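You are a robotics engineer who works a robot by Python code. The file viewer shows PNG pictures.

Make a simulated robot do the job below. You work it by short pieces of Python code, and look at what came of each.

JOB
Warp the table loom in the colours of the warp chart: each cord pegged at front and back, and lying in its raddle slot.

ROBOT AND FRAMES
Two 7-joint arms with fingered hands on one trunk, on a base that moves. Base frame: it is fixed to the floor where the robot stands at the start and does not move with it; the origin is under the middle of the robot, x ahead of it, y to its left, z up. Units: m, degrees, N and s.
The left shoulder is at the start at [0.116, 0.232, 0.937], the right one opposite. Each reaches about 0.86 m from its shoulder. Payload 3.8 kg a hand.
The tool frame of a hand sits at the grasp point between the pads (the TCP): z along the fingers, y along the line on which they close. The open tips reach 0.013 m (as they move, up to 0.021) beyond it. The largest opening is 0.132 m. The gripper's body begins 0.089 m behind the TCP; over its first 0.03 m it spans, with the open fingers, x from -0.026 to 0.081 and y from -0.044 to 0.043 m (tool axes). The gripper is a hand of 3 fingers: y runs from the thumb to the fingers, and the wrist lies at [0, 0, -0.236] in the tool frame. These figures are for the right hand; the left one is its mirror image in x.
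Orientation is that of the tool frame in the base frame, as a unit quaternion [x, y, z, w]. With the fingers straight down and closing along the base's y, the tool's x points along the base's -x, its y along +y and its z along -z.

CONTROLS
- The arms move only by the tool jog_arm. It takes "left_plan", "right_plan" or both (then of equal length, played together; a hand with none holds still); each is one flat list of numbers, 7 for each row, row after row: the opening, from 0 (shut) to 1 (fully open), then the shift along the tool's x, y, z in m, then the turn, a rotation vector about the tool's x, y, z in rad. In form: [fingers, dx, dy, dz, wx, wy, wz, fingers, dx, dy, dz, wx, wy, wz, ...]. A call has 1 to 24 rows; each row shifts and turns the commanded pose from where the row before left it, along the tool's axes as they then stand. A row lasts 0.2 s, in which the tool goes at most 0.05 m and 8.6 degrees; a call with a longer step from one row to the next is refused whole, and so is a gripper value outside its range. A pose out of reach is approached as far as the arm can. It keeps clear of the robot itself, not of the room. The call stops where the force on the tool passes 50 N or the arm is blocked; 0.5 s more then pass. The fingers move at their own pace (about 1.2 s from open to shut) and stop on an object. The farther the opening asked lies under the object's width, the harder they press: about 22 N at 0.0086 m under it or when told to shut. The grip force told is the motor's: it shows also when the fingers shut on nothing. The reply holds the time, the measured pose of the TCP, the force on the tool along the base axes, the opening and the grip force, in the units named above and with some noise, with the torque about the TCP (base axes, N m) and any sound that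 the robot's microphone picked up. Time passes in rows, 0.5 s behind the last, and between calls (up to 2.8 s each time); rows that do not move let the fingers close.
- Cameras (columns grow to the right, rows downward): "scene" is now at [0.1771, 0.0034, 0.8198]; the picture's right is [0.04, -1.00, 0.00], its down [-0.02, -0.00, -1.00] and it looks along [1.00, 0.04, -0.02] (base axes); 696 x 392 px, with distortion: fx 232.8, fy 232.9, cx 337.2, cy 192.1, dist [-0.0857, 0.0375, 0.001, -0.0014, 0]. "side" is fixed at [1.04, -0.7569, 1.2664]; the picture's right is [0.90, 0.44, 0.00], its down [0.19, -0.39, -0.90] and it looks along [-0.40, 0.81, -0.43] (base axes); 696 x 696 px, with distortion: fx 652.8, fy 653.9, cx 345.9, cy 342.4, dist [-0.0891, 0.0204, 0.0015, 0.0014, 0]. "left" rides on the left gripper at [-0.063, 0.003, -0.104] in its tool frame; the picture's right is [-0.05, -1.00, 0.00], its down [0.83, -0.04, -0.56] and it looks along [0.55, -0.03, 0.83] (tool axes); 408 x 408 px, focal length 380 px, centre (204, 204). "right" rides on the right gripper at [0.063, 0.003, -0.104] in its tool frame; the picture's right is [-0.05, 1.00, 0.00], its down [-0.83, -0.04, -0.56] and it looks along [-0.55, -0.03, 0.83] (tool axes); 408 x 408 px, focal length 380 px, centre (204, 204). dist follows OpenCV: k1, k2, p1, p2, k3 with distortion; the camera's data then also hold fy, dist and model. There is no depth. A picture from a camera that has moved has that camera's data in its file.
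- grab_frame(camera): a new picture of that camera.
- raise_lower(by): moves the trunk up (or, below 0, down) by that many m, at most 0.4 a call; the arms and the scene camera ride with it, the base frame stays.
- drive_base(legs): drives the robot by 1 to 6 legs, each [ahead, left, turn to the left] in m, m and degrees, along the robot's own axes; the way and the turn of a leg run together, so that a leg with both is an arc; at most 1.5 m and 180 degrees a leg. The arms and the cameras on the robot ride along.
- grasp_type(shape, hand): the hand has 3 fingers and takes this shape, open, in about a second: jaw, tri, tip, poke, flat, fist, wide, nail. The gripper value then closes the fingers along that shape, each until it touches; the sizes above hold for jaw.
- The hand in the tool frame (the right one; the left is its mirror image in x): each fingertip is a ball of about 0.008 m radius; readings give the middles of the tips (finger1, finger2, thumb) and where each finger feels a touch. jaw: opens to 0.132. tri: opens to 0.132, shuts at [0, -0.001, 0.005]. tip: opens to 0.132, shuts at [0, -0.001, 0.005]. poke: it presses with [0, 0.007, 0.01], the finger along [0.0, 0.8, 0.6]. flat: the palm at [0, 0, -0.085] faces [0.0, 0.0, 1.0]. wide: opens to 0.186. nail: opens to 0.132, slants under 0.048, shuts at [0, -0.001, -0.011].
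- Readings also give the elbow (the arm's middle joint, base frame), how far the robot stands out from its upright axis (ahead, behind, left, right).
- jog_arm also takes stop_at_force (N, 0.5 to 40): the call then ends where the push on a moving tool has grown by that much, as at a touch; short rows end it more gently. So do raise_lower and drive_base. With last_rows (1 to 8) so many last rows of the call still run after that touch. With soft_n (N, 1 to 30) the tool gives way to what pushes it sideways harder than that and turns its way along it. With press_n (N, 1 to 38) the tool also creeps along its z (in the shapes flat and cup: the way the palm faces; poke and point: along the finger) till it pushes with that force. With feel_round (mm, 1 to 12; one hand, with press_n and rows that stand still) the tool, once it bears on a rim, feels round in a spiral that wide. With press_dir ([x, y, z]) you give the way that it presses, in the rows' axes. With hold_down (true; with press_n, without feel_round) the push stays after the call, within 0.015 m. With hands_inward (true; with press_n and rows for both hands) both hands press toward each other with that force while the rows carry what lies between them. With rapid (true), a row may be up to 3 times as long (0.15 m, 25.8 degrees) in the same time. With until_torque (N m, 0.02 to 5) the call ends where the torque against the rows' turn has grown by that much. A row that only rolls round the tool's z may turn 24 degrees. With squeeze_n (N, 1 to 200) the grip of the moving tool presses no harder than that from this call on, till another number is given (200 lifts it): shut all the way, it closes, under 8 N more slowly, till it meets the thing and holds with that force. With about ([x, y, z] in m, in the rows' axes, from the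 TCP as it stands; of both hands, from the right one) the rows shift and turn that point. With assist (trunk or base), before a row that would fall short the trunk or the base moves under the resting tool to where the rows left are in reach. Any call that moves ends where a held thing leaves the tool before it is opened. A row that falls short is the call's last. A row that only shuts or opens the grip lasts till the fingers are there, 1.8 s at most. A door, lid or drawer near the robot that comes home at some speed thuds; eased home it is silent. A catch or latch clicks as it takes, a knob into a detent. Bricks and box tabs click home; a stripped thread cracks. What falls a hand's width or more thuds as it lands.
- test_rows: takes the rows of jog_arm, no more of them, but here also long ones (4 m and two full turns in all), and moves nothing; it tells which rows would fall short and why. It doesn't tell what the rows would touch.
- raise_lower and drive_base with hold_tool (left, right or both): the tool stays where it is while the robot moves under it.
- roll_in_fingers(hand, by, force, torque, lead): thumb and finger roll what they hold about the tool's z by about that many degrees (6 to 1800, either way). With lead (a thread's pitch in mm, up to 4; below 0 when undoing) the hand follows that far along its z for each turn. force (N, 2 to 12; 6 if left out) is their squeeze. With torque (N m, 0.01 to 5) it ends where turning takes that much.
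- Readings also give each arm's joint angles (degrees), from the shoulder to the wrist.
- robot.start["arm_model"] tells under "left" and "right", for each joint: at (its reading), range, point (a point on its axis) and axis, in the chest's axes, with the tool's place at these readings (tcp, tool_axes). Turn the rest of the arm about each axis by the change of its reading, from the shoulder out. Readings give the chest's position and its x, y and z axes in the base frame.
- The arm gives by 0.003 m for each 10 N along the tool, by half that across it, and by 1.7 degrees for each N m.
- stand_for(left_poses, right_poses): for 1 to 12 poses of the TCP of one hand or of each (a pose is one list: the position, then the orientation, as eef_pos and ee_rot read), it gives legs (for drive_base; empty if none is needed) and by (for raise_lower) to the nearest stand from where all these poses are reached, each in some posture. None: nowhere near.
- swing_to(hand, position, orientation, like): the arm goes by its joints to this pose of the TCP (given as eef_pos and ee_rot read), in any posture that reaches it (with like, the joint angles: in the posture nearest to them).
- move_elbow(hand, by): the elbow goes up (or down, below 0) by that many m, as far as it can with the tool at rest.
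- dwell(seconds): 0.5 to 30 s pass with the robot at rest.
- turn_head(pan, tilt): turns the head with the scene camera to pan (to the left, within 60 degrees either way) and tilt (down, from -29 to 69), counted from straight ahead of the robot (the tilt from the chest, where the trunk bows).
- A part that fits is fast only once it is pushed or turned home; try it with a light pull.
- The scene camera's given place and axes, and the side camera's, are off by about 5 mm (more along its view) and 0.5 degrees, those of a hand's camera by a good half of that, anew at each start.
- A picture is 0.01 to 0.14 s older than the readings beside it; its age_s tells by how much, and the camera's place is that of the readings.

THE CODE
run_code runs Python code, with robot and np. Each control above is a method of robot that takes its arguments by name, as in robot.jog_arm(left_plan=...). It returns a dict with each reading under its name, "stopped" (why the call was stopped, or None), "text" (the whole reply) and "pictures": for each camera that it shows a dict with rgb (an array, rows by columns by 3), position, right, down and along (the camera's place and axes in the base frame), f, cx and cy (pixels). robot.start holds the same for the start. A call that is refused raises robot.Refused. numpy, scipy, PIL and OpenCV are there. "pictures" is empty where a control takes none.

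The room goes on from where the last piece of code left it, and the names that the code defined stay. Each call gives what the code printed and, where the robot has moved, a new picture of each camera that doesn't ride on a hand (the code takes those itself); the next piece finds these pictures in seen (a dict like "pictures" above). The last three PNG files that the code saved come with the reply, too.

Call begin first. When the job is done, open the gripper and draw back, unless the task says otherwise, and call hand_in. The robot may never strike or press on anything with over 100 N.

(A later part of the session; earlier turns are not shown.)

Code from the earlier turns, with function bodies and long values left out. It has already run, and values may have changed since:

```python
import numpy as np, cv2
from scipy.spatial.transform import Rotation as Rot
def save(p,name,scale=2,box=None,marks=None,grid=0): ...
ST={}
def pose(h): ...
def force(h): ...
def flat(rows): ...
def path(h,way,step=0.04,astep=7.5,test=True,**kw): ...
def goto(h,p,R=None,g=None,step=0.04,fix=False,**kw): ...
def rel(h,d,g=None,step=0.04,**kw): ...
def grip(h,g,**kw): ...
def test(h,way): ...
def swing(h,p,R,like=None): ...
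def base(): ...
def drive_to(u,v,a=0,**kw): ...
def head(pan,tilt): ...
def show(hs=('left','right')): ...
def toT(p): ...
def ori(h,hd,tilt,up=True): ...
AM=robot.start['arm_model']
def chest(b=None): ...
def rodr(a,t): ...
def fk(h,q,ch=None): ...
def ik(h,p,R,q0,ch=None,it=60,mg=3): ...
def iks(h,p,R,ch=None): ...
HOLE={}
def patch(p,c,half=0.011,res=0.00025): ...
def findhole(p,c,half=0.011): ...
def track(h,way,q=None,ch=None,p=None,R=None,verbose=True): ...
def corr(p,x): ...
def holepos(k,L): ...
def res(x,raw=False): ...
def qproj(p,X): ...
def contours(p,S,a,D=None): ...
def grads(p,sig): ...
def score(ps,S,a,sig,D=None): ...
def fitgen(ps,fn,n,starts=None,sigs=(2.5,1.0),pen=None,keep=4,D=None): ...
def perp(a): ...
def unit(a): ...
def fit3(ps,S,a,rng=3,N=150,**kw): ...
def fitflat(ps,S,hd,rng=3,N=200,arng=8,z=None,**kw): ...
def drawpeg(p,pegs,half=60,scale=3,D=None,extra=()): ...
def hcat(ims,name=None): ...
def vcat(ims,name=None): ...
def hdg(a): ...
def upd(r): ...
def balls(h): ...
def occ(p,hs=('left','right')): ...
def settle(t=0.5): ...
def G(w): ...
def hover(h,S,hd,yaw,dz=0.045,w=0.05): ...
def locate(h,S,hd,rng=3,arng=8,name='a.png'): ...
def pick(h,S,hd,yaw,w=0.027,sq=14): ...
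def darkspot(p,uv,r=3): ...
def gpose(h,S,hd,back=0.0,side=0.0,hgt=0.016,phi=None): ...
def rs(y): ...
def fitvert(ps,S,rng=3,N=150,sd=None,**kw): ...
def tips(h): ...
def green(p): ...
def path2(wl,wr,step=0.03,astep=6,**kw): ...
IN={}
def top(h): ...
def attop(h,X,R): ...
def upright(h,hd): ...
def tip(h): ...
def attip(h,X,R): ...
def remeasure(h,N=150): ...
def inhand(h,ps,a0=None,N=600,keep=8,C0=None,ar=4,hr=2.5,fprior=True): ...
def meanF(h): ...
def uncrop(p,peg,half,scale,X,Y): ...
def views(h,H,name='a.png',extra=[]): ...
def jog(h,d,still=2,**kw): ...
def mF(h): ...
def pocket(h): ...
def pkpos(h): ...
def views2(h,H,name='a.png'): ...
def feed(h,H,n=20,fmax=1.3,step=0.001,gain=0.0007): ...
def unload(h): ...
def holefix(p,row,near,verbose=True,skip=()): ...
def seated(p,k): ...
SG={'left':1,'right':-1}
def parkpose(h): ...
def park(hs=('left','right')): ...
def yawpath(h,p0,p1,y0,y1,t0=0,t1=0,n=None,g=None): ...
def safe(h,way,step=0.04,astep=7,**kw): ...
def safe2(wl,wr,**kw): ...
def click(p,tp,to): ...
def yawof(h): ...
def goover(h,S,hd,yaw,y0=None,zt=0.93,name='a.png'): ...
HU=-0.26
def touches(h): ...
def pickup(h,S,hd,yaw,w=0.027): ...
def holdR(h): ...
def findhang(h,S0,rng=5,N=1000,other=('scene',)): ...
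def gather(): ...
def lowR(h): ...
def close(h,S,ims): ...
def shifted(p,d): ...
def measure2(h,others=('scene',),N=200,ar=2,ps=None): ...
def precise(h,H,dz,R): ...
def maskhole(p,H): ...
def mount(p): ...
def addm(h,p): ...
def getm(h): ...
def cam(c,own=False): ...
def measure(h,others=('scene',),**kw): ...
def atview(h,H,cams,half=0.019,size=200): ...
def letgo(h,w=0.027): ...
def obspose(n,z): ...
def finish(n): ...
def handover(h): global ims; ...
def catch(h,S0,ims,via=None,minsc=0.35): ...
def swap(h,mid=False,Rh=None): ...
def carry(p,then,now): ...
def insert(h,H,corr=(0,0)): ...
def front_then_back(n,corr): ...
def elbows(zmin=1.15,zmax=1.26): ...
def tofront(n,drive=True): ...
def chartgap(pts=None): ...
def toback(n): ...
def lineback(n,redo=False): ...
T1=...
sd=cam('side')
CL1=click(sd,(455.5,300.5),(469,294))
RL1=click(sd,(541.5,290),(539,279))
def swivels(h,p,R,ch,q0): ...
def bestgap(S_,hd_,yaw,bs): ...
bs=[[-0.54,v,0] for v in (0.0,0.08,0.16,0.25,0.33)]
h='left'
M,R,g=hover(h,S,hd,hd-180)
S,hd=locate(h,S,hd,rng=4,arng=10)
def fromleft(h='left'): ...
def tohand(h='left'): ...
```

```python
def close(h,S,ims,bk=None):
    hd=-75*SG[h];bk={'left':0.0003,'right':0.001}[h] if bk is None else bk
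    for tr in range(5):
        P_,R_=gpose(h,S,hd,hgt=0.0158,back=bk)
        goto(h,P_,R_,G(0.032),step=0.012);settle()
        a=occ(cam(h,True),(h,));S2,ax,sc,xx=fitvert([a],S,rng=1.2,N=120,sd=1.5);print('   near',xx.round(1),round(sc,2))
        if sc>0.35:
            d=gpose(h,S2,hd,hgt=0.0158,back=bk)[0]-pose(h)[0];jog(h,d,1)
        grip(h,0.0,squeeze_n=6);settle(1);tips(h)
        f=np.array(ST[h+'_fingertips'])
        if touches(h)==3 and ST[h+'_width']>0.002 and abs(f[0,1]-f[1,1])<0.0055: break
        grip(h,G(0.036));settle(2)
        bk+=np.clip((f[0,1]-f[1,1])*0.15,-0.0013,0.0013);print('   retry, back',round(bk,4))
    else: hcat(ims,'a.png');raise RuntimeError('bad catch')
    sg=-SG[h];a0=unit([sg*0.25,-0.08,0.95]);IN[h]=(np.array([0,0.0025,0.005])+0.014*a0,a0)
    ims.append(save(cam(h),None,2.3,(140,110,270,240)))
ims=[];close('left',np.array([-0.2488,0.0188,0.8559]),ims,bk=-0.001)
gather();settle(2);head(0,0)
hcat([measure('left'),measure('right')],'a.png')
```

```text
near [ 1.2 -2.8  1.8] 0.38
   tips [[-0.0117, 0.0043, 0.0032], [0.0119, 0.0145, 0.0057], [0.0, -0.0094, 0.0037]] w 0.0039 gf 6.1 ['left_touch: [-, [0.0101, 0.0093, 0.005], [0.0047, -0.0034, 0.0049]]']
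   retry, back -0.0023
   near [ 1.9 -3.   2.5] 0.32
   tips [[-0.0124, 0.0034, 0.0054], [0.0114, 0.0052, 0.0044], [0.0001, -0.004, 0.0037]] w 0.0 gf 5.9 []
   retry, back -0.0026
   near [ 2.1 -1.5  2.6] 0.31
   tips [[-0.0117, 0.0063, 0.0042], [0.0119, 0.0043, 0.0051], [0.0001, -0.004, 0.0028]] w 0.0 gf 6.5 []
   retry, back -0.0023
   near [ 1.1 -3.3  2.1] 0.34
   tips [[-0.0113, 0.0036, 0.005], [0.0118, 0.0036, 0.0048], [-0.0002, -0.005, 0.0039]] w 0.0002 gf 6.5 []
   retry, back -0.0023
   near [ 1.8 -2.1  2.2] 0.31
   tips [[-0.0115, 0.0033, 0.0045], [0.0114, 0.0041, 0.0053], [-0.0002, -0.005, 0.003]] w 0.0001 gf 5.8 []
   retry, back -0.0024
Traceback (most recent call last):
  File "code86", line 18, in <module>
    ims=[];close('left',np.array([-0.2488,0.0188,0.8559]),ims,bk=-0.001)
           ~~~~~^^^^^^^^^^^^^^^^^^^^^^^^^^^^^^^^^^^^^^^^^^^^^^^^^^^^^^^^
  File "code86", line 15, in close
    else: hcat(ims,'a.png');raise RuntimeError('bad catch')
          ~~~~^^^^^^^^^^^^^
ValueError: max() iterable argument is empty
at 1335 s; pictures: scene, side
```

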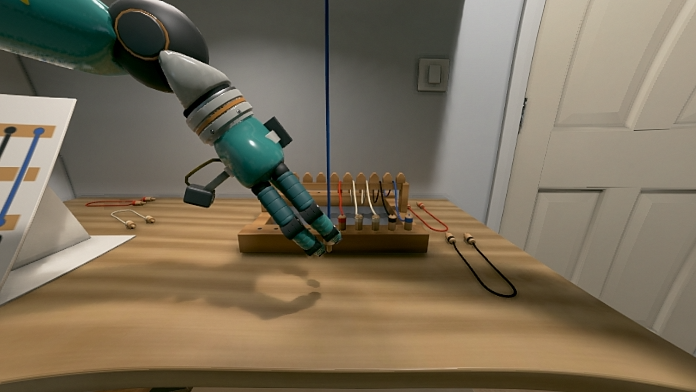

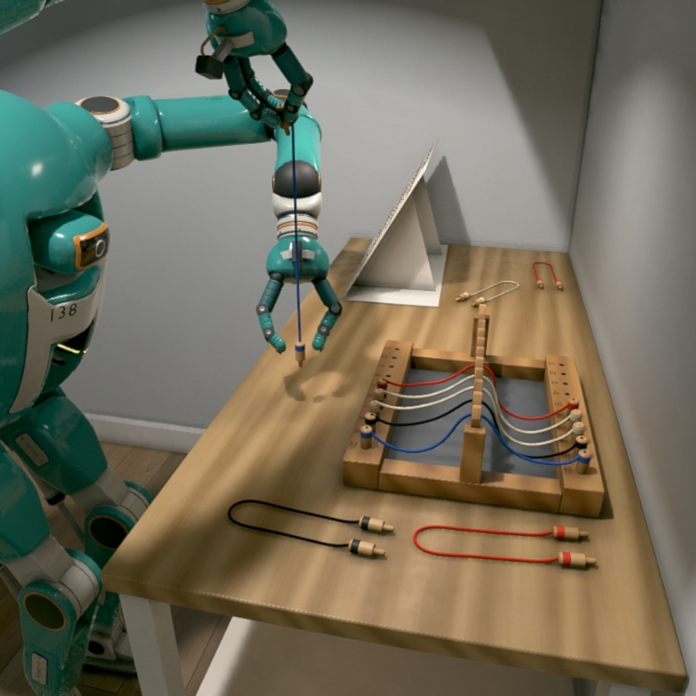

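```python
def catch(h,S0,ims,via=None,minsc=0.35):
    hd=-75*SG[h];bk={'left':0.0005,'right':0.001}[h];S=np.array(S0)
    for tr in range(5):
        safe(h,[(*gpose(h,S,hd,hgt=0.0155,back=0.05),G(0.045))],step=0.02,astep=5);settle(1.5)
        S1,scs,im=findhang(h,S,rng=[4,6,8] if tr==0 else [3,5,3],N=1500)
        if abs(S1[2]-S[2])>0.006 and scs[0]>=minsc:
            safe(h,[gpose(h,S1,hd,hgt=0.0155,back=0.05)],step=0.012);settle();S1,scs,im=findhang(h,S1,rng=1.5,N=200)
        if scs[0]<minsc or scs[1]<0.25: hcat(ims+[im],'a.png');raise RuntimeError('hanging peg not found')
        S=S1
        goto(h,*gpose(h,S,hd,hgt=0.0158,back=bk),G(0.032),step=0.012);settle()
        a=occ(cam(h,True),(h,));S2,ax,sc,xx=fitvert([a],S,rng=1.2,N=120,sd=1.5);print('   near',xx.round(1),round(sc,2))
        if sc>0.35: jog(h,gpose(h,S2,hd,hgt=0.0158,back=bk)[0]-pose(h)[0],1)
        grip(h,0.0,squeeze_n=6);settle(1);tips(h)
        f=np.array(ST[h+'_fingertips'])
        if touches(h)==3 and ST[h+'_width']>0.002 and abs(f[0,1]-f[1,1])<0.0055: break
        grip(h,G(0.04));settle(1)
        bk+=np.clip((f[0,1]-f[1,1])*0.12,-0.001,0.001);print('   retry, back',round(bk,4))
    else: hcat(ims+[im],'a.png');raise RuntimeError('bad catch')
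    sg=-SG[h];a0=unit([sg*0.25,-0.08,0.95]);IN[h]=(np.array([0,0.0025,0.005])+0.014*a0,a0)
    ims+=[im,save(cam(h),None,2.3,(140,110,270,240))]
tips('right')
ims=[];catch('left',np.array([-0.247,0.012,0.858]),ims)
gather();settle(2);head(0,0)
vcat([hcat(ims),hcat([measure('left'),measure('right')])],'a.png')
```

```text
tips [[0.0123, 0.0073, 0.0052], [-0.012, 0.01, 0.0061], [-0.0006, -0.0122, 0.0041]] w 0.0038 gf 6.1 ['right_touch: [[0.006, 0.0047, 0.0086], [-0.0073, 0.0059, 0.004], [-0.0015, -0.0047, 0.0041]]']
hang [-0.2456  0.0096  0.8552] scores [0.47, 0.59] shift [ 1.4 -2.4 -2.8]
   near [-0.3  0.1 -0.6] 0.47
   tips [[-0.0121, 0.006, 0.0038], [0.0121, 0.0139, 0.0057], [-0.0003, -0.0102, 0.0044]] w 0.0032 gf 4.6 ['left_touch: [[-0.004, 0.0052, 0.0048], [0.0073, 0.0099, 0.0047], [0.001, -0.0023, 0.0051]]']
   retry, back -0.0004
hang [-0.2453  0.0094  0.8551] scores [0.48, 0.59] shift [ 0.3 -0.2 -0.1]
   near [ 1.   0.6 -0.7] 0.46
   tips [[-0.0116, 0.0099, 0.0041], [0.013, 0.009, 0.0048], [0.0004, -0.0094, 0.0039]] w 0.0033 gf 6.4 ['left_touch: [[-0.0068, 0.006, 0.0054], [0.0063, 0.0057, 0.0044], [-0.0009, -0.0031, 0.0042]]']
left S [-0.0018  0.0031  0.0191] phi 4.9 roll -4.4 grip at 14.3 d [12.5 13.8 12.9] off [0.8 0.4] [0.31, 0.41]
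right S [0.0031 0.0009 0.0192] phi 14.7 roll -4.0 grip at 14.7 d [13.2 13.8 14.2] off [ 0.3 -0.6] [0.37, 0.32]
at 1360 s; pictures: scene, side, a.png
```

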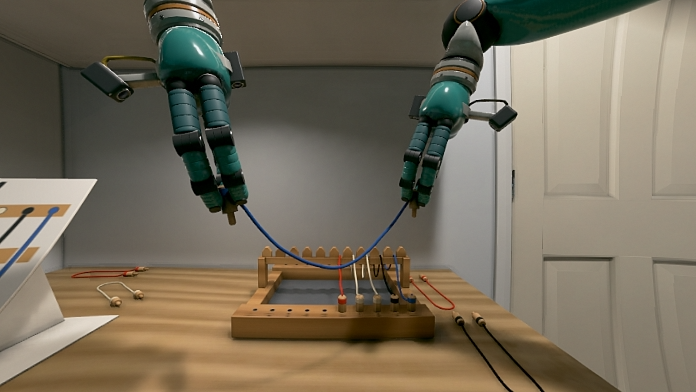

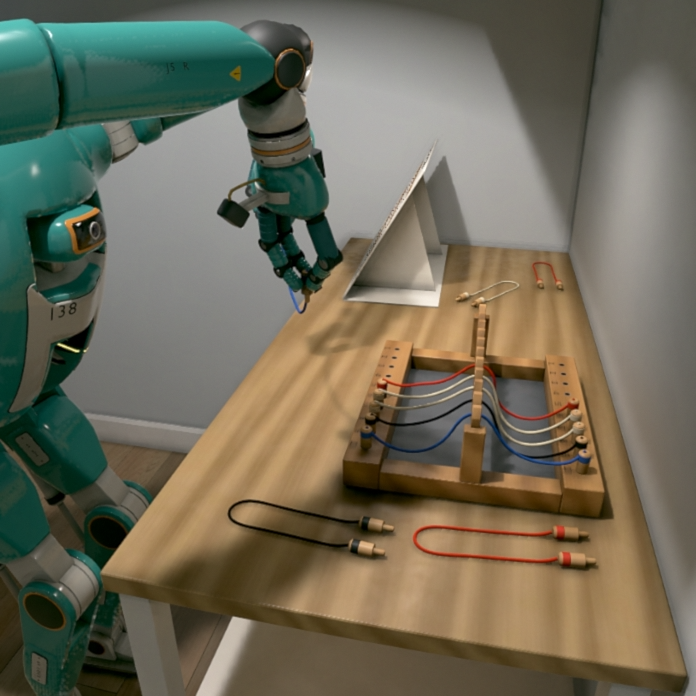

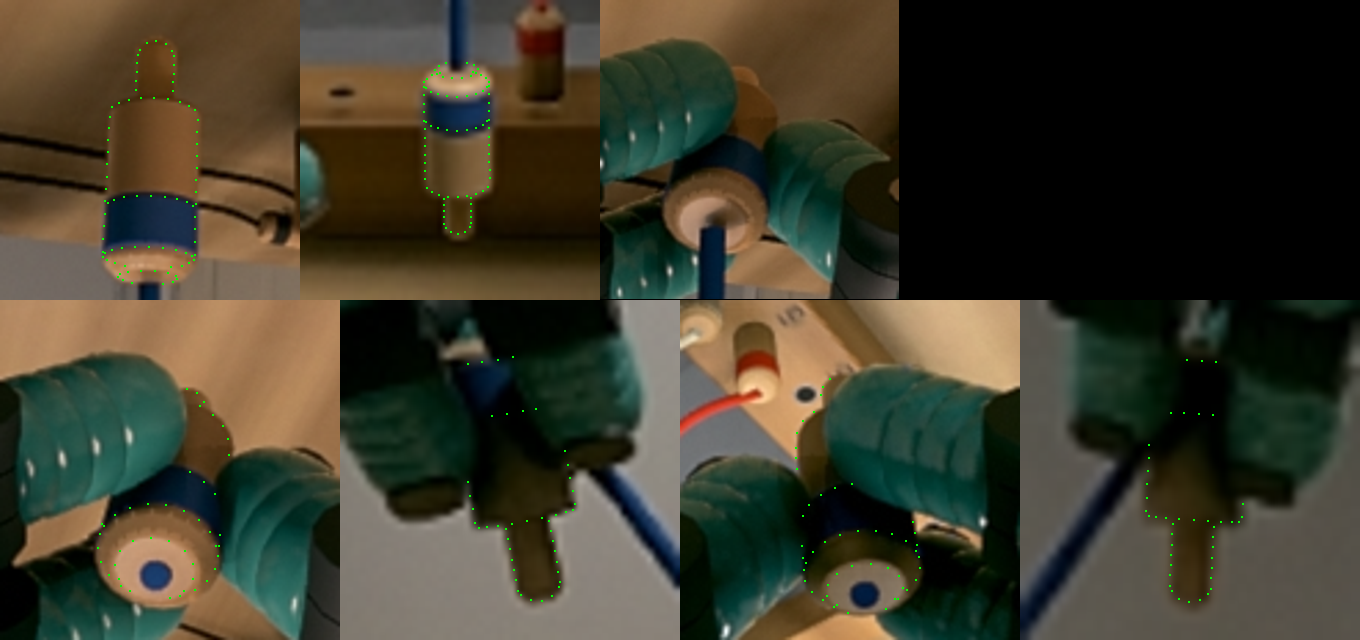

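```python
n=5; tofront(n).save('a.png'); print(chartgap())
```

```text
left S [-0.0012  0.0024  0.0188] phi 3.0 roll -5.8 grip at 13.9 d [12.7 13.9 12.7] off [-0.3  1.   0.6 -0. ] [0.28, 0.43, 0.38]
   corrected [ 0.2  0.3 -0.8]
left p [-0.1197  0.018   0.8563] x [ 0.04 -1.    0.05] z [-0.1  -0.06 -0.99] w 0.0033 gf 6.4 F [-0.2 -0.3 -0.5] q [115.6, 30.3, -90.1, 93.4, -77.6, 72.0, 86.6] elb [-0.14  0.32  1.17]
right p [0.0558 0.0117 0.9963] x [-0.7  -0.67 -0.26] z [ 0.13  0.23 -0.96] w 0.0037 gf 6.0 F [0.4 0.1 0.1] q [121.7, 52.1, -87.6, 79.9, 109.8, -72.4, -82.2] elb [-0.18 -0.26  1.23]
base [-0.541  0.079  0.   ] trunk [-0.421, 0.06] t 1379.7
   model tip-hole [ 0.4 -0.4  5.6]
0.107
at 1380 s; pictures: scene, side, a.png
```

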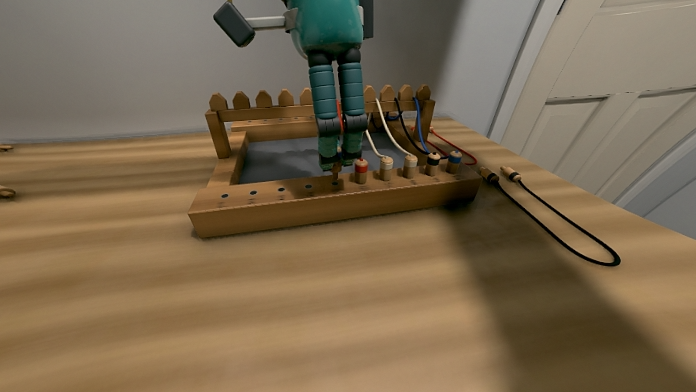

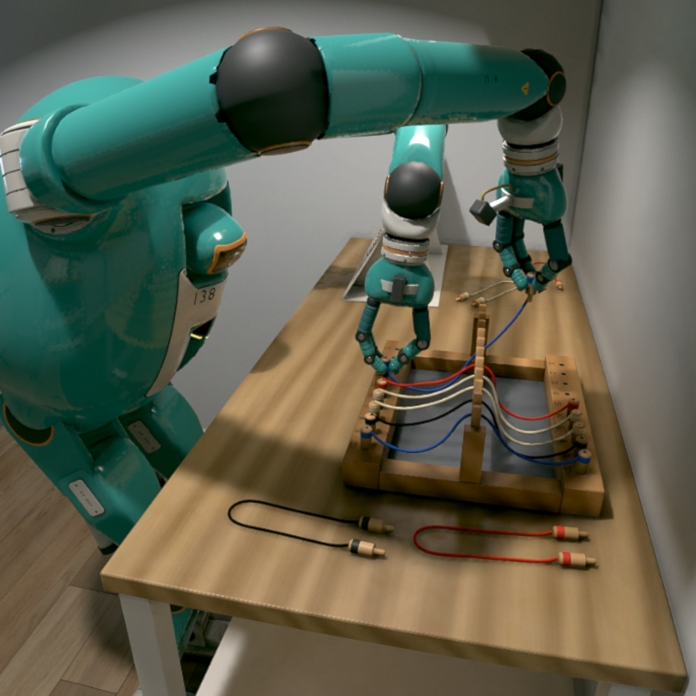

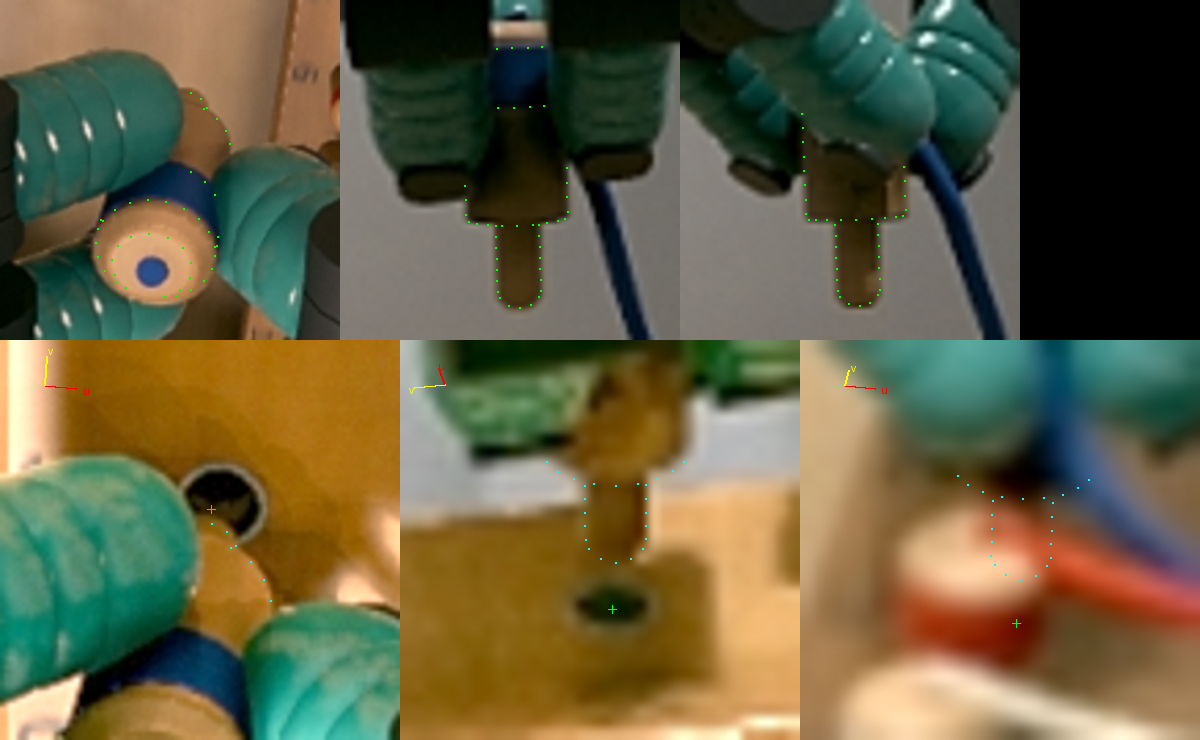

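```python
front_then_back(5,(1.0,0.1)); print(chartgap())
```

```text
stage1 2.4:-0.3 1.5:0.1 0.1:0.0 -1.6:0.1 -1.9:0.1 -1.8:-0.0 -2.4:0.0 -4.2:1.4 -5.4:2.0 -5.7:2.2 -6.5:2.5 lat [ 0.06 -0.01] [ 0.3 -0.3]
   !! heard: snap
   stage2 -6.9:2.1 -7.5:3.7 -7.9:4.2 -9.9:5.2 -9.0:5.8 -11.8:5.3 -11.8:5.1 -13.1:4.9 -12.2:5.0 -12.5:6.0 -14.5:8.1 -14.9:10.4 lat [-0.51  1.05] [-0.2  0.1] snap True lowest tip 0.0107
snap
   tips [[0.0122, 0.0068, 0.006], [-0.012, 0.01, 0.0061], [-0.0006, -0.0122, 0.0041]] w 0.0037 gf 6.1 ['right_touch: [[0.0063, 0.0046, 0.0074], [-0.0069, 0.0055, 0.0034], [-0.001, -0.0047, 0.0043]]']
gap 0.115
right S [0.0014 0.0006 0.0195] phi 10.1 roll -5.2 grip at 14.7 d [14.  13.4 14.2] off [-0.3  1.4  1.1  0.4] [0.33, 0.23, 0.24]
   corrected [-0.3 -0.  -0.7]
   model tip-hole [ 1.7 -1.3  5.4]
left p [0.1006 0.1115 0.8684] x [ 0.16 -0.85  0.5 ] z [ 0.09 -0.49 -0.87] w 0.0993 gf 0.0 F [0.1 0.1 0.1] q [119.4, 40.1, -117.1, 63.3, -28.6, 44.4, 29.6] elb [-0.15  0.37  1.19]
right p [0.128  0.0134 0.857 ] x [-0.71 -0.69 -0.17] z [ 0.06  0.19 -0.98] w 0.0038 gf 5.7 F [-0.3  0.5 -0.8] q [109.0, 31.7, -89.5, 44.4, 109.6, -71.3, -101.8] elb [-0.14 -0.17  1.13]
base [-0.541  0.079  0.   ] trunk [-0.421, 0.06] t 1430.4
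0.094
at 1430 s; pictures: scene, side, a.png
```

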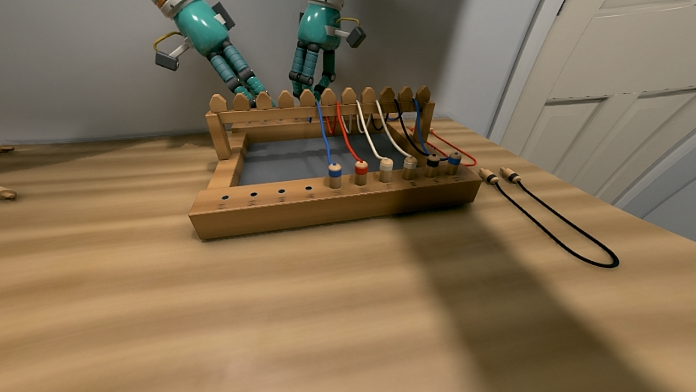

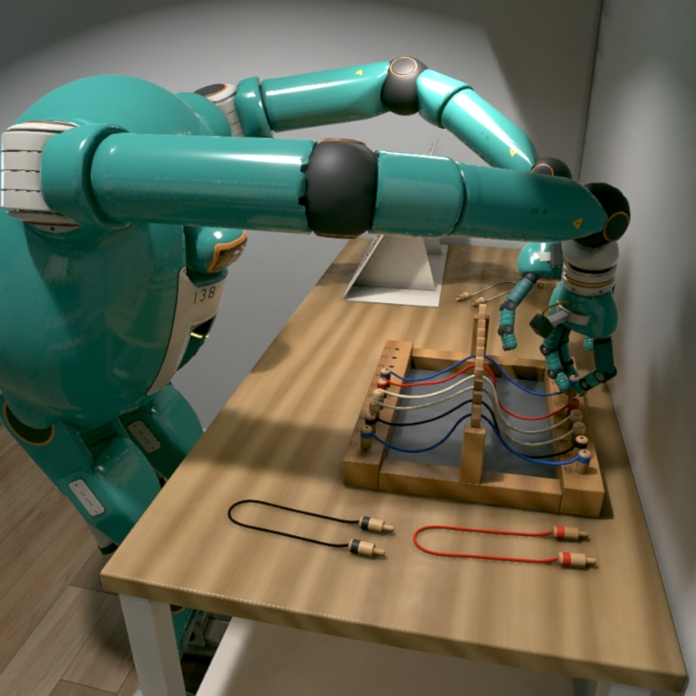

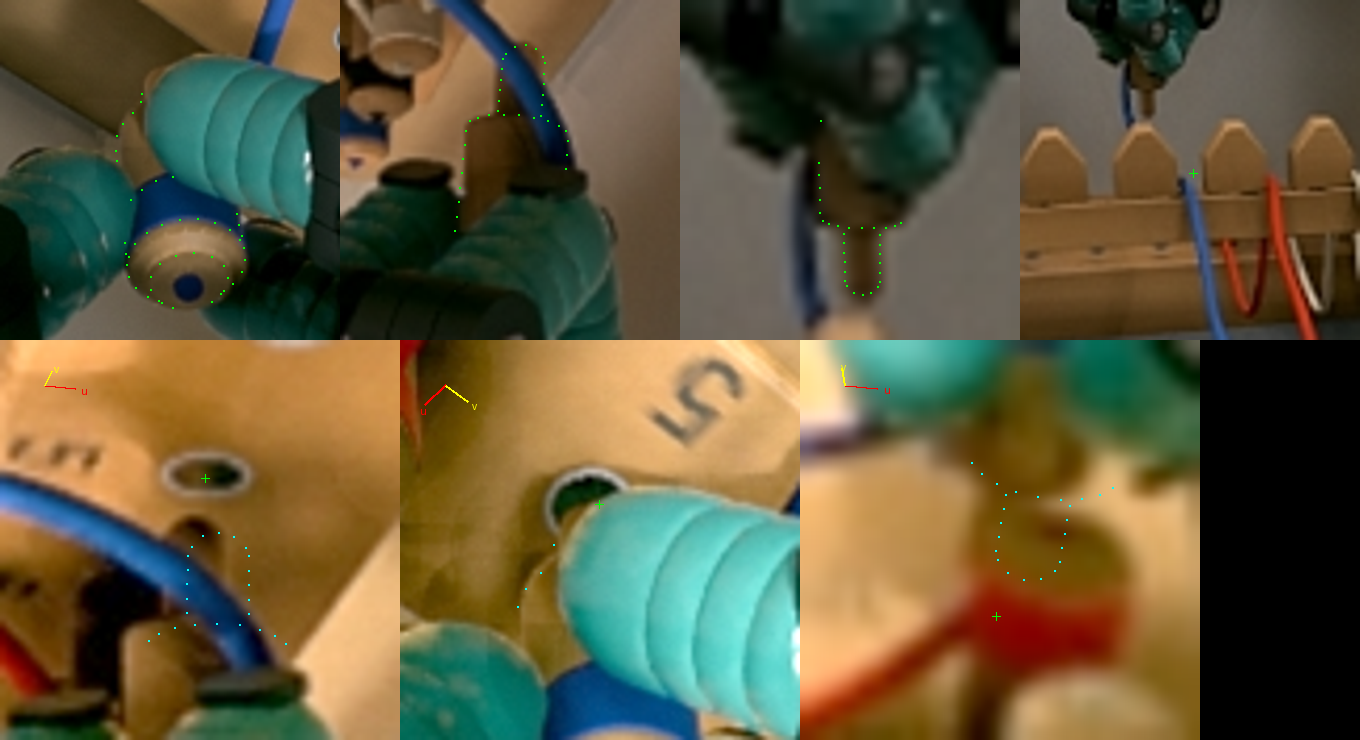

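```python
import inspect
print(IN['right'])
settle(0.6)
show('right')
try:
    atview('right',HOLE['b',5],['left','right','side']).save('a.png')
except Exception as e: print(e)
p=cam('left'); save(p,'b.png',2)
```

```text
(array([0.0014, 0.0006, 0.0195]), array([ 0.174 , -0.0913,  0.9805]))
right p [0.1281 0.0134 0.8571] x [-0.71 -0.69 -0.17] z [ 0.06  0.19 -0.98] w 0.0038 gf 5.7 F [-0.   0.7  0. ] q [109.0, 31.7, -89.5, 44.4, 109.6, -71.3, -101.8] elb [-0.14 -0.17  1.13]
base [-0.541  0.079  0.   ] trunk [-0.421, 0.06] t 1431.0
   model tip-hole [ 1.8 -1.3  5.5]
at 1431 s; pictures: scene, side, a.png, b.png
```

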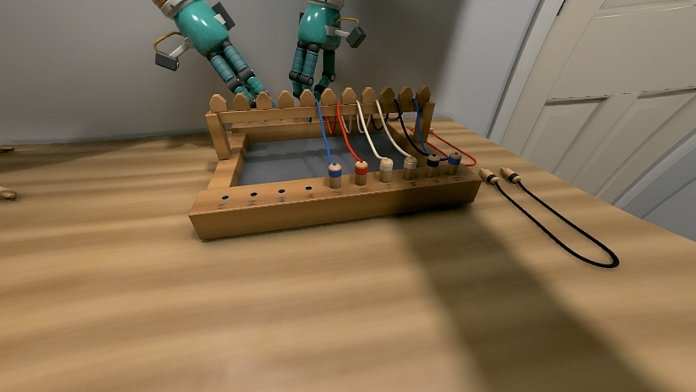

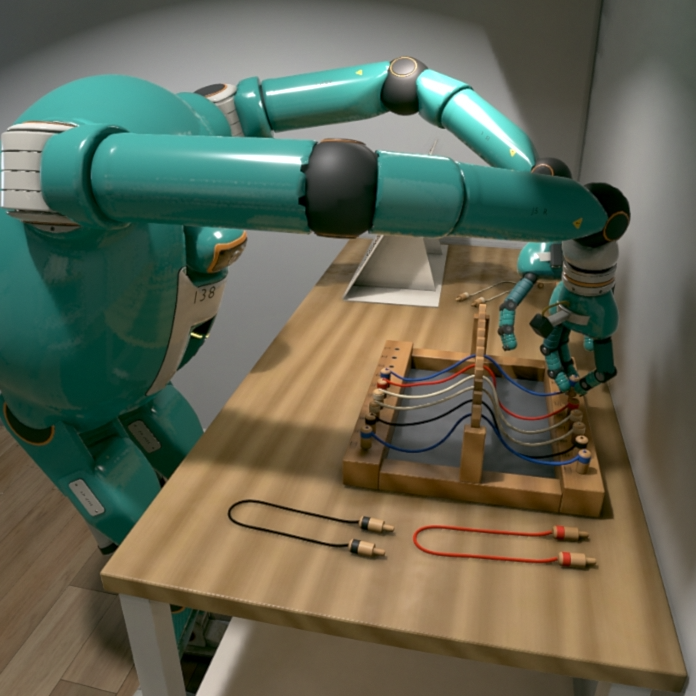

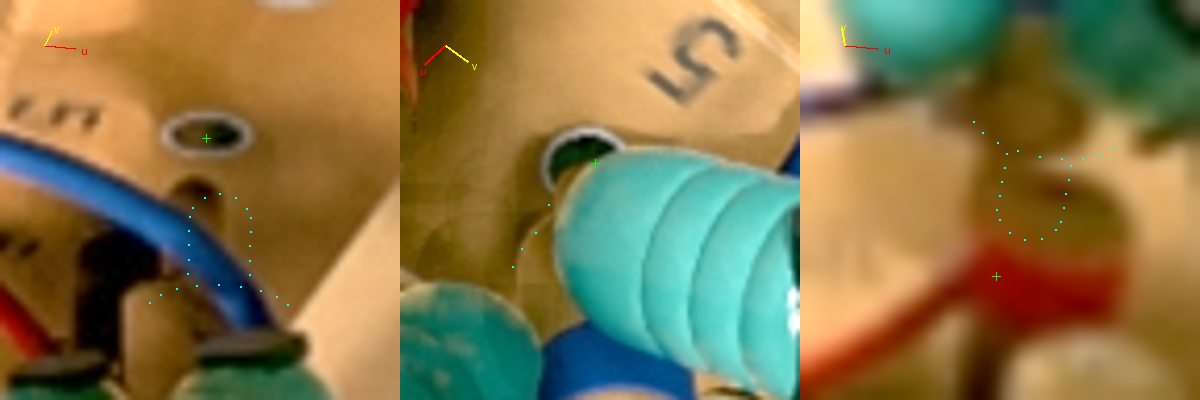

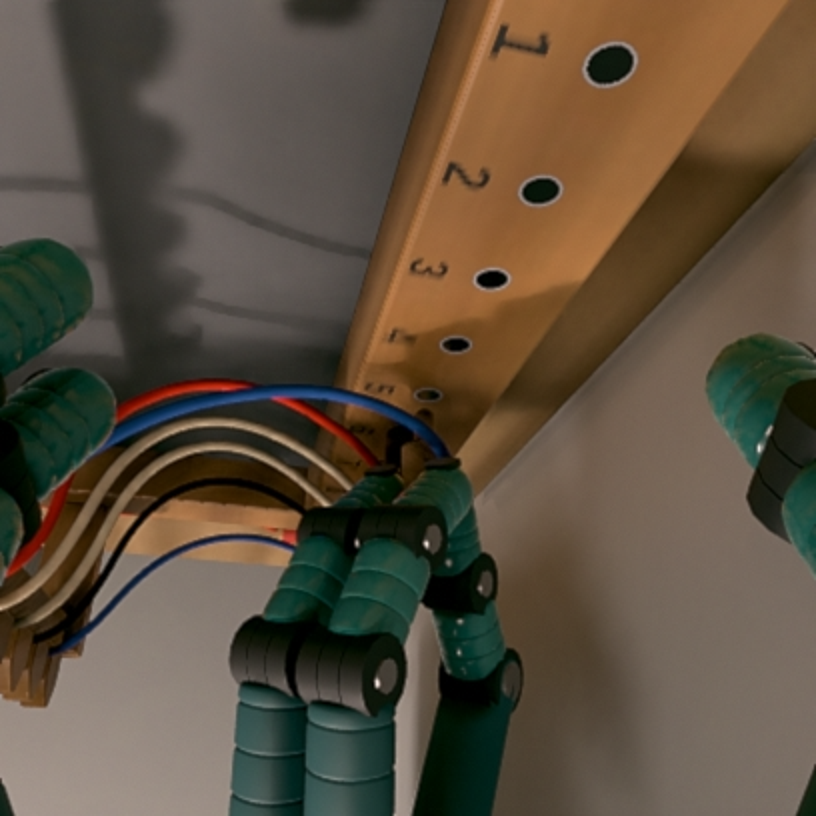

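```python
r_=insert('right',HOLE['b',5],(0.5,1.2));print(r_)
if r_=='snap': finish(5).save('a.png')
else: atview('right',HOLE['b',5],['left','right','side']).save('a.png')
show();print(chartgap())
```

```text
stage1 3.6:-0.0 1.5:0.1 0.6:-0.1 0.7:0.0 -0.5:0.2 -1.8:0.8 -3.0:2.1 -3.3:2.5 lat [ 0.02 -0.37] [0.2 1.3]
   !! heard: snap
   stage2 -5.4:2.0 -5.5:1.8 -6.3:3.1 -5.8:4.0 -6.2:4.8 -8.1:5.5 -7.8:6.4 -9.2:5.2 -10.9:5.1 -12.1:5.1 -12.4:5.0 -13.1:6.5 -13.8:7.5 -14.0:8.2 -13.7:8.9 -14.1:9.5 lat [-0.04 -0.68] [ 2.  -1.4] snap True lowest tip 0.0128
snap
   holes [[-0.5, -0.1], [-0.4, 0.0], [-0.4, 0.0]]
   seated ('b', 5) height -0.4 score 0.43
left p [-0.1106  0.2689  0.9993] x [ 0.24 -0.91  0.35] z [ 0.08 -0.34 -0.94] w 0.0493 gf 0.0 F [-0.1  0.7  0. ] q [114.6, 89.6, -82.0, 122.5, -66.0, 67.2, 70.6] elb [-0.32  0.58  1.24]
right p [-0.1111 -0.1112  1.0014] x [-0.24 -0.91 -0.35] z [ 0.09  0.33 -0.94] w 0.0491 gf 0.1 F [ 0.2  0.  -0.3] q [115.2, 90.0, -82.6, 122.5, 114.1, -67.2, -109.9] elb [-0.32 -0.42  1.24]
base [-0.541  0.079  0.   ] trunk [-0.421, 0.06] t 1474.8
0.133
at 1475 s; pictures: scene, side, a.png
```

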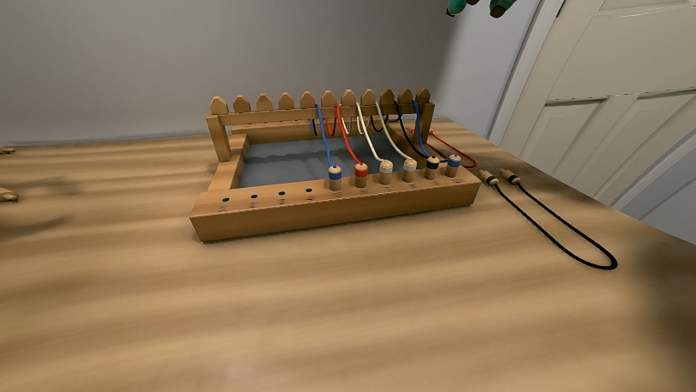

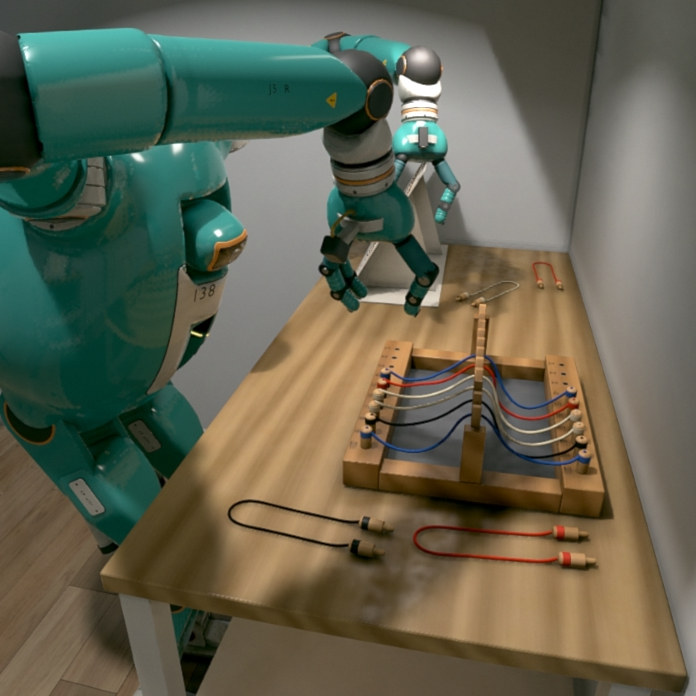

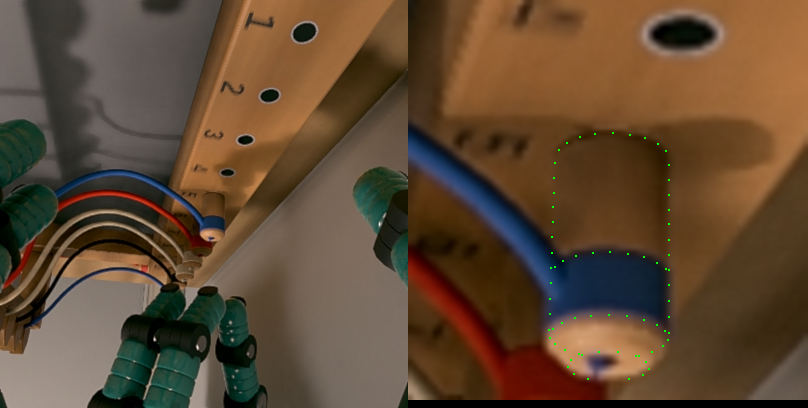

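```python
import glob,re,os
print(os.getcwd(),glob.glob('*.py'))
src={}
for f in sorted(glob.glob('lib*.py')):
    t=open(f).read()
    for m in re.finditer(r'^def (\w+)\(.*?(?=^\S|\Z)',t,re.S|re.M):
        pass
    parts=re.split(r'(?m)^(?=def )',t)
    for p_ in parts:
        m=re.match(r'def (\w+)',p_)
        if m: src[m.group(1)]=(f,p_)
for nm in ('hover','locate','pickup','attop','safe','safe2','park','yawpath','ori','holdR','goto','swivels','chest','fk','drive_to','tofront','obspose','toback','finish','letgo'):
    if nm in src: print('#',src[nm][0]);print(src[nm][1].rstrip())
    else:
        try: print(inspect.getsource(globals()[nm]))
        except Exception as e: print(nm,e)
```

```text
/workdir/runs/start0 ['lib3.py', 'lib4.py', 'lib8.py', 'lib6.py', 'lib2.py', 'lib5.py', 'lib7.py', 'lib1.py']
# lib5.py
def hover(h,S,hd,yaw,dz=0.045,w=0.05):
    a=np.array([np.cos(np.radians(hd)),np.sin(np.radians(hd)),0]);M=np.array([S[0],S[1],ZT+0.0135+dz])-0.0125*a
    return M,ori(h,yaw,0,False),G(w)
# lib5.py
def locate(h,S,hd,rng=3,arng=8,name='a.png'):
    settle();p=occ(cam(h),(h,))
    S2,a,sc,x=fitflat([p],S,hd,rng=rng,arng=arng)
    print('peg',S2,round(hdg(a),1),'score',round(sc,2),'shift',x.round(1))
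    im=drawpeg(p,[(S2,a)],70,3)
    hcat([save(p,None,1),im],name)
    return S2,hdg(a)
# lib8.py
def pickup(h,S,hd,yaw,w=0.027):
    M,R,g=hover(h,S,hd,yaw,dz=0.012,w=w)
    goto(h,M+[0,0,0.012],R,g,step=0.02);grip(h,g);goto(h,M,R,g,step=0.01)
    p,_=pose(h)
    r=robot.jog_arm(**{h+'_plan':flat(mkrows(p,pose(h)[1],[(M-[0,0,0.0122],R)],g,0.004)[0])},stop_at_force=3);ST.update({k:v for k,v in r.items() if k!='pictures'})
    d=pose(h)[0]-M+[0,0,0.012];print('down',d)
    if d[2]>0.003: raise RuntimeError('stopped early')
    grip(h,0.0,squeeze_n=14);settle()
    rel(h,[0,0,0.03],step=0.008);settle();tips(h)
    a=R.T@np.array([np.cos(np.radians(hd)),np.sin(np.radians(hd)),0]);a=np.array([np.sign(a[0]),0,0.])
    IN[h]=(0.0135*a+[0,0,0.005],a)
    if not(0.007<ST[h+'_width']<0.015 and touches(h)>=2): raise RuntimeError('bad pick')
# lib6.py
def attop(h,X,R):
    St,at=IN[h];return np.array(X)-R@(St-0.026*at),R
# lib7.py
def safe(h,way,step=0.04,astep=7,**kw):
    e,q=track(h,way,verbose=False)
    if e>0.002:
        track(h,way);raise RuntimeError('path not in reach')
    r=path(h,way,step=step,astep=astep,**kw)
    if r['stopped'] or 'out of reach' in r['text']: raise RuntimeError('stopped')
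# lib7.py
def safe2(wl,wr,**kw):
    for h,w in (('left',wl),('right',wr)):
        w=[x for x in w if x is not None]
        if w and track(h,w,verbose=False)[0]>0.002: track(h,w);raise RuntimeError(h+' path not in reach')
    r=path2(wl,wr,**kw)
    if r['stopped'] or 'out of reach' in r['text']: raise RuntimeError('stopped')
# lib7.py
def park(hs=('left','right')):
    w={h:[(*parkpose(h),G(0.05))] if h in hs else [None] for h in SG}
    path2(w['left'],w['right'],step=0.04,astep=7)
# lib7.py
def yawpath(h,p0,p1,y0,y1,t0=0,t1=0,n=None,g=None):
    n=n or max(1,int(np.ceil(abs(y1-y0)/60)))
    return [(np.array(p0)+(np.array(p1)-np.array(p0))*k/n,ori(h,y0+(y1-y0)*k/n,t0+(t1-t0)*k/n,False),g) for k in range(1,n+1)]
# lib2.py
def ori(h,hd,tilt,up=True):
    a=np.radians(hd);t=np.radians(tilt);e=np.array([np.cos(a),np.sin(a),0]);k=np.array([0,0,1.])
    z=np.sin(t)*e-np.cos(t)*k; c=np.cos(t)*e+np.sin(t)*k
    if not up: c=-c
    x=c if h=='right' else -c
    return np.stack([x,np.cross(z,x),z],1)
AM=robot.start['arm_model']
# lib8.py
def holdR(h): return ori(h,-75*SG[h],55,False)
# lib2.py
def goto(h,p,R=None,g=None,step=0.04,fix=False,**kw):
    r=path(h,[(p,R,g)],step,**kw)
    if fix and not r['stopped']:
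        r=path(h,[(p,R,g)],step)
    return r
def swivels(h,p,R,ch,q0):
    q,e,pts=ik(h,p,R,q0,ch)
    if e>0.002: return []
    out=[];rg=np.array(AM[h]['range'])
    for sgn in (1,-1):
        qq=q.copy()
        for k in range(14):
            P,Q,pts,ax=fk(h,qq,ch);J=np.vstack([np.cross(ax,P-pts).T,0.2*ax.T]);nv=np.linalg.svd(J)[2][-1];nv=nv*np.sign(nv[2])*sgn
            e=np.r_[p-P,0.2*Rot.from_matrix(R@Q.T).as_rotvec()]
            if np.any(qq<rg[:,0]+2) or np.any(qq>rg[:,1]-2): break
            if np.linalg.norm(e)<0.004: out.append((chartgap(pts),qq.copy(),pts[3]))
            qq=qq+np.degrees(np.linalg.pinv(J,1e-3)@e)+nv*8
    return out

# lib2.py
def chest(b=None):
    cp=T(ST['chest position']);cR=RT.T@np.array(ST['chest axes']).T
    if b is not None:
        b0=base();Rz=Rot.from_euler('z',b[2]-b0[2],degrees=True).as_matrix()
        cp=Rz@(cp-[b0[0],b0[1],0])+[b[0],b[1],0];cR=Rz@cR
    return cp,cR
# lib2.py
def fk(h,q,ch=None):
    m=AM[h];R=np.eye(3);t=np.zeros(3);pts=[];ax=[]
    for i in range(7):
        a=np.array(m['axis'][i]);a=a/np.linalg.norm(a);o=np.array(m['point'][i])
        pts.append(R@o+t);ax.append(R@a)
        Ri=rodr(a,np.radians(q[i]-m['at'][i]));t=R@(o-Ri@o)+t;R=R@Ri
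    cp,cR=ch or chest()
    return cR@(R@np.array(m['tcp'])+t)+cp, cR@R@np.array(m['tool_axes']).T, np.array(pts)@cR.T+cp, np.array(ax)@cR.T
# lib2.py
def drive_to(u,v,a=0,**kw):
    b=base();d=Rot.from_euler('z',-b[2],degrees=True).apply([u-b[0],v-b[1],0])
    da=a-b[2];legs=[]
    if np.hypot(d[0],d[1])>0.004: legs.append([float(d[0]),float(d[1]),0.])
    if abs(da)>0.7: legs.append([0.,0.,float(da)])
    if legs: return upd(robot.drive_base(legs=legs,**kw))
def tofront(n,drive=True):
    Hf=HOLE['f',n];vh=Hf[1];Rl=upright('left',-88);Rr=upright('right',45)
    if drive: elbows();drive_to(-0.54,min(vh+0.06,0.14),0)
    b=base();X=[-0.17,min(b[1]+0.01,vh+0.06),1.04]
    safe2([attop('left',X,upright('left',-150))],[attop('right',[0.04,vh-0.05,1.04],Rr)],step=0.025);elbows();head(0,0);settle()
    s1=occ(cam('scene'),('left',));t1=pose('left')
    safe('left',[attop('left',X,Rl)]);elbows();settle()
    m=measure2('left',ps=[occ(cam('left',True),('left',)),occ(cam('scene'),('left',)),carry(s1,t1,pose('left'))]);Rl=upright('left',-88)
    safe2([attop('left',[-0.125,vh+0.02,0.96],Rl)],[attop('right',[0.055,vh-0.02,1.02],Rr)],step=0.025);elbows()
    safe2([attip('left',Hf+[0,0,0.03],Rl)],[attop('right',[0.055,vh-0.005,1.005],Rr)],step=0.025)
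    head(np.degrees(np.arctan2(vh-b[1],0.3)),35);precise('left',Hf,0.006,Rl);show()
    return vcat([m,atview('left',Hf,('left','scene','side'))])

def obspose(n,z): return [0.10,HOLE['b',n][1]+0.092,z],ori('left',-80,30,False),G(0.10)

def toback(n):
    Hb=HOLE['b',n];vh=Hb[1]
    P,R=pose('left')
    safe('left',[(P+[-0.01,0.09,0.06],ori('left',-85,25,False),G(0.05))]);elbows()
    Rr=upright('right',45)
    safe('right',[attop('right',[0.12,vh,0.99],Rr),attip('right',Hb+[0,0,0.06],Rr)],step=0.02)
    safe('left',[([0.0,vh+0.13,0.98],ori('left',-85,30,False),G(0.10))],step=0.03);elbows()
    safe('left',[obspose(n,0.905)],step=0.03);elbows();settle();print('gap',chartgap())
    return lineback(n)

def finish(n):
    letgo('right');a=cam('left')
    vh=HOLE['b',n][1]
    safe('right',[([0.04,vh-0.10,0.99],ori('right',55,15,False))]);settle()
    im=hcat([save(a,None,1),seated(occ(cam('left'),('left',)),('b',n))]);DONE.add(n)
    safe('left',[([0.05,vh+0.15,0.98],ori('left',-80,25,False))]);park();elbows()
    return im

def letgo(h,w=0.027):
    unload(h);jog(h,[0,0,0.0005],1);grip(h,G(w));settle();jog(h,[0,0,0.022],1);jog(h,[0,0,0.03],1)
at 1475 s; pictures: none, as the robot has not moved
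```

```python
print(AM['left']['range'])
def trackgap(h,way,q=None,ch=None,p=None,R=None):
    if p is None: p,R=pose(h)
    q=np.array(ST[h+'_joint angles'] if q is None else q,float)
    for w in way:
        e,q=track(h,[w],q,ch,p,R,verbose=False);pts=fk(h,q,ch)[2];p,R=np.array(w[0],float),(w[1] if w[1] is not None else R)
        print('  ',p.round(3),q.round().astype(int),round(e,4),'elb',pts[3].round(2),'gap',chartgap(pts))
    return q
P,_=pose('left')
trackgap('left',[([0.0,0.27,0.98],ori('left',-90,0,False)),([0.03,0.30,0.95],ori('left',-90,-15,False))])
```

```text
# lib7.py
# lib2.py
# lib2.py
# lib5.py
# lib2.py
# lib8.py
[[-66.0, 170.0], [-23.0, 147.0], [-147.0, 147.0], [2.0, 144.0], [-164.0, 164.0], [-115.0, 115.0], [-172.0, 172.0]]
   [0.   0.27 0.98] [118  64 -87  91 -74  86  51] 0.0 elb [-0.21  0.48  1.23] gap 0.127
   [0.03 0.3  0.95] [120  55 -96  82 -81  91  50] 0.0 elb [-0.18  0.44  1.22] gap 0.118
at 1475 s; pictures: none, as the robot has not moved
```

```python
way=[([0.03,0.27,0.98],ori('left',-60,0,False),G(0.09))]+yawpath('left',[0.03,0.27,0.98],[0.03,0.32,0.95],-60,75,0,10)
trackgap('left',way)
safe('left',way);elbows();settle();show('left');print(chartgap())
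pL=cam('left');save(pL,'a.png',2.5,grid=50)
```

```text
[0.03 0.27 0.98] [118  60 -88  82 -73  87  76] 0.0 elb [-0.2   0.47  1.23] gap 0.126
   [0.03  0.287 0.97 ] [118  64 -91  87 -75  81 122] 0.0 elb [-0.21  0.49  1.23] gap 0.122
   [0.03  0.303 0.96 ] [122  65 -97  90 -78  78 168] 0.0002 elb [-0.21  0.49  1.24] gap 0.123
   [0.03 0.32 0.95] [ 141   47 -146   69  -31   67  171] 0.0591 elb [-0.2   0.39  1.3 ] gap 0.164
   [118  60 -88  82 -73  87  76] 0.0 elb [-0.2   0.47  1.23] wr [0.03 0.27 1.22]
   [118  64 -91  87 -75  81 122] 0.0 elb [-0.21  0.49  1.23] wr [0.02 0.29 1.21]
   [122  65 -97  90 -78  78 168] 0.0002 elb [-0.21  0.49  1.24] wr [0.01 0.29 1.19]
   [ 141   47 -146   69  -31   67  171] 0.0591 elb [-0.2   0.39  1.3 ] wr [0.07 0.32 1.19]
Traceback (most recent call last):
  File "code95", line 3, in <module>
    safe('left',way);elbows();settle();show('left');print(chartgap())
    ~~~~^^^^^^^^^^^^
RuntimeError: path not in reach
at 1475 s; pictures: none, as the robot has not moved
```

```python
way=[([0.02,0.27,0.98],ori('left',-100,0,False),G(0.09))]+yawpath('left',[0.02,0.27,0.98],[0.02,0.32,0.95],-100,-275,0,8)
trackgap('left',way)
safe('left',way);elbows();settle();show('left');print(chartgap())
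pL=cam('left');save(pL,'a.png',2.5,grid=50)
```

```text
[0.02 0.27 0.98] [118  61 -87  85 -74  87  38] 0.0 elb [-0.2   0.47  1.22] gap 0.125
   [0.02  0.287 0.97 ] [117  62 -89  83 -72  87 -24] 0.0 elb [-0.2   0.48  1.22] gap 0.118
   [0.02  0.303 0.96 ] [117  61 -92  81 -73  89 -84] 0.0 elb [-0.2   0.47  1.22] gap 0.115
   [0.02 0.32 0.95] [ 116   63  -91   87  -81   88 -137] 0.0001 elb [-0.21  0.48  1.22] gap 0.107
left p [0.0202 0.3199 0.9519] x [0.09 0.99 0.14] z [ 0.02  0.14 -0.99] w 0.0892 gf 0.0 F [ 0.1 -0.1 -0.5] q [109.4, 62.9, -79.7, 87.5, -85.9, 93.6, -136.6] elb [-0.2   0.49  1.19]
base [-0.541  0.079  0.   ] trunk [-0.421, 0.06] t 1482.5
0.092
at 1482 s; pictures: scene, side, a.png
```

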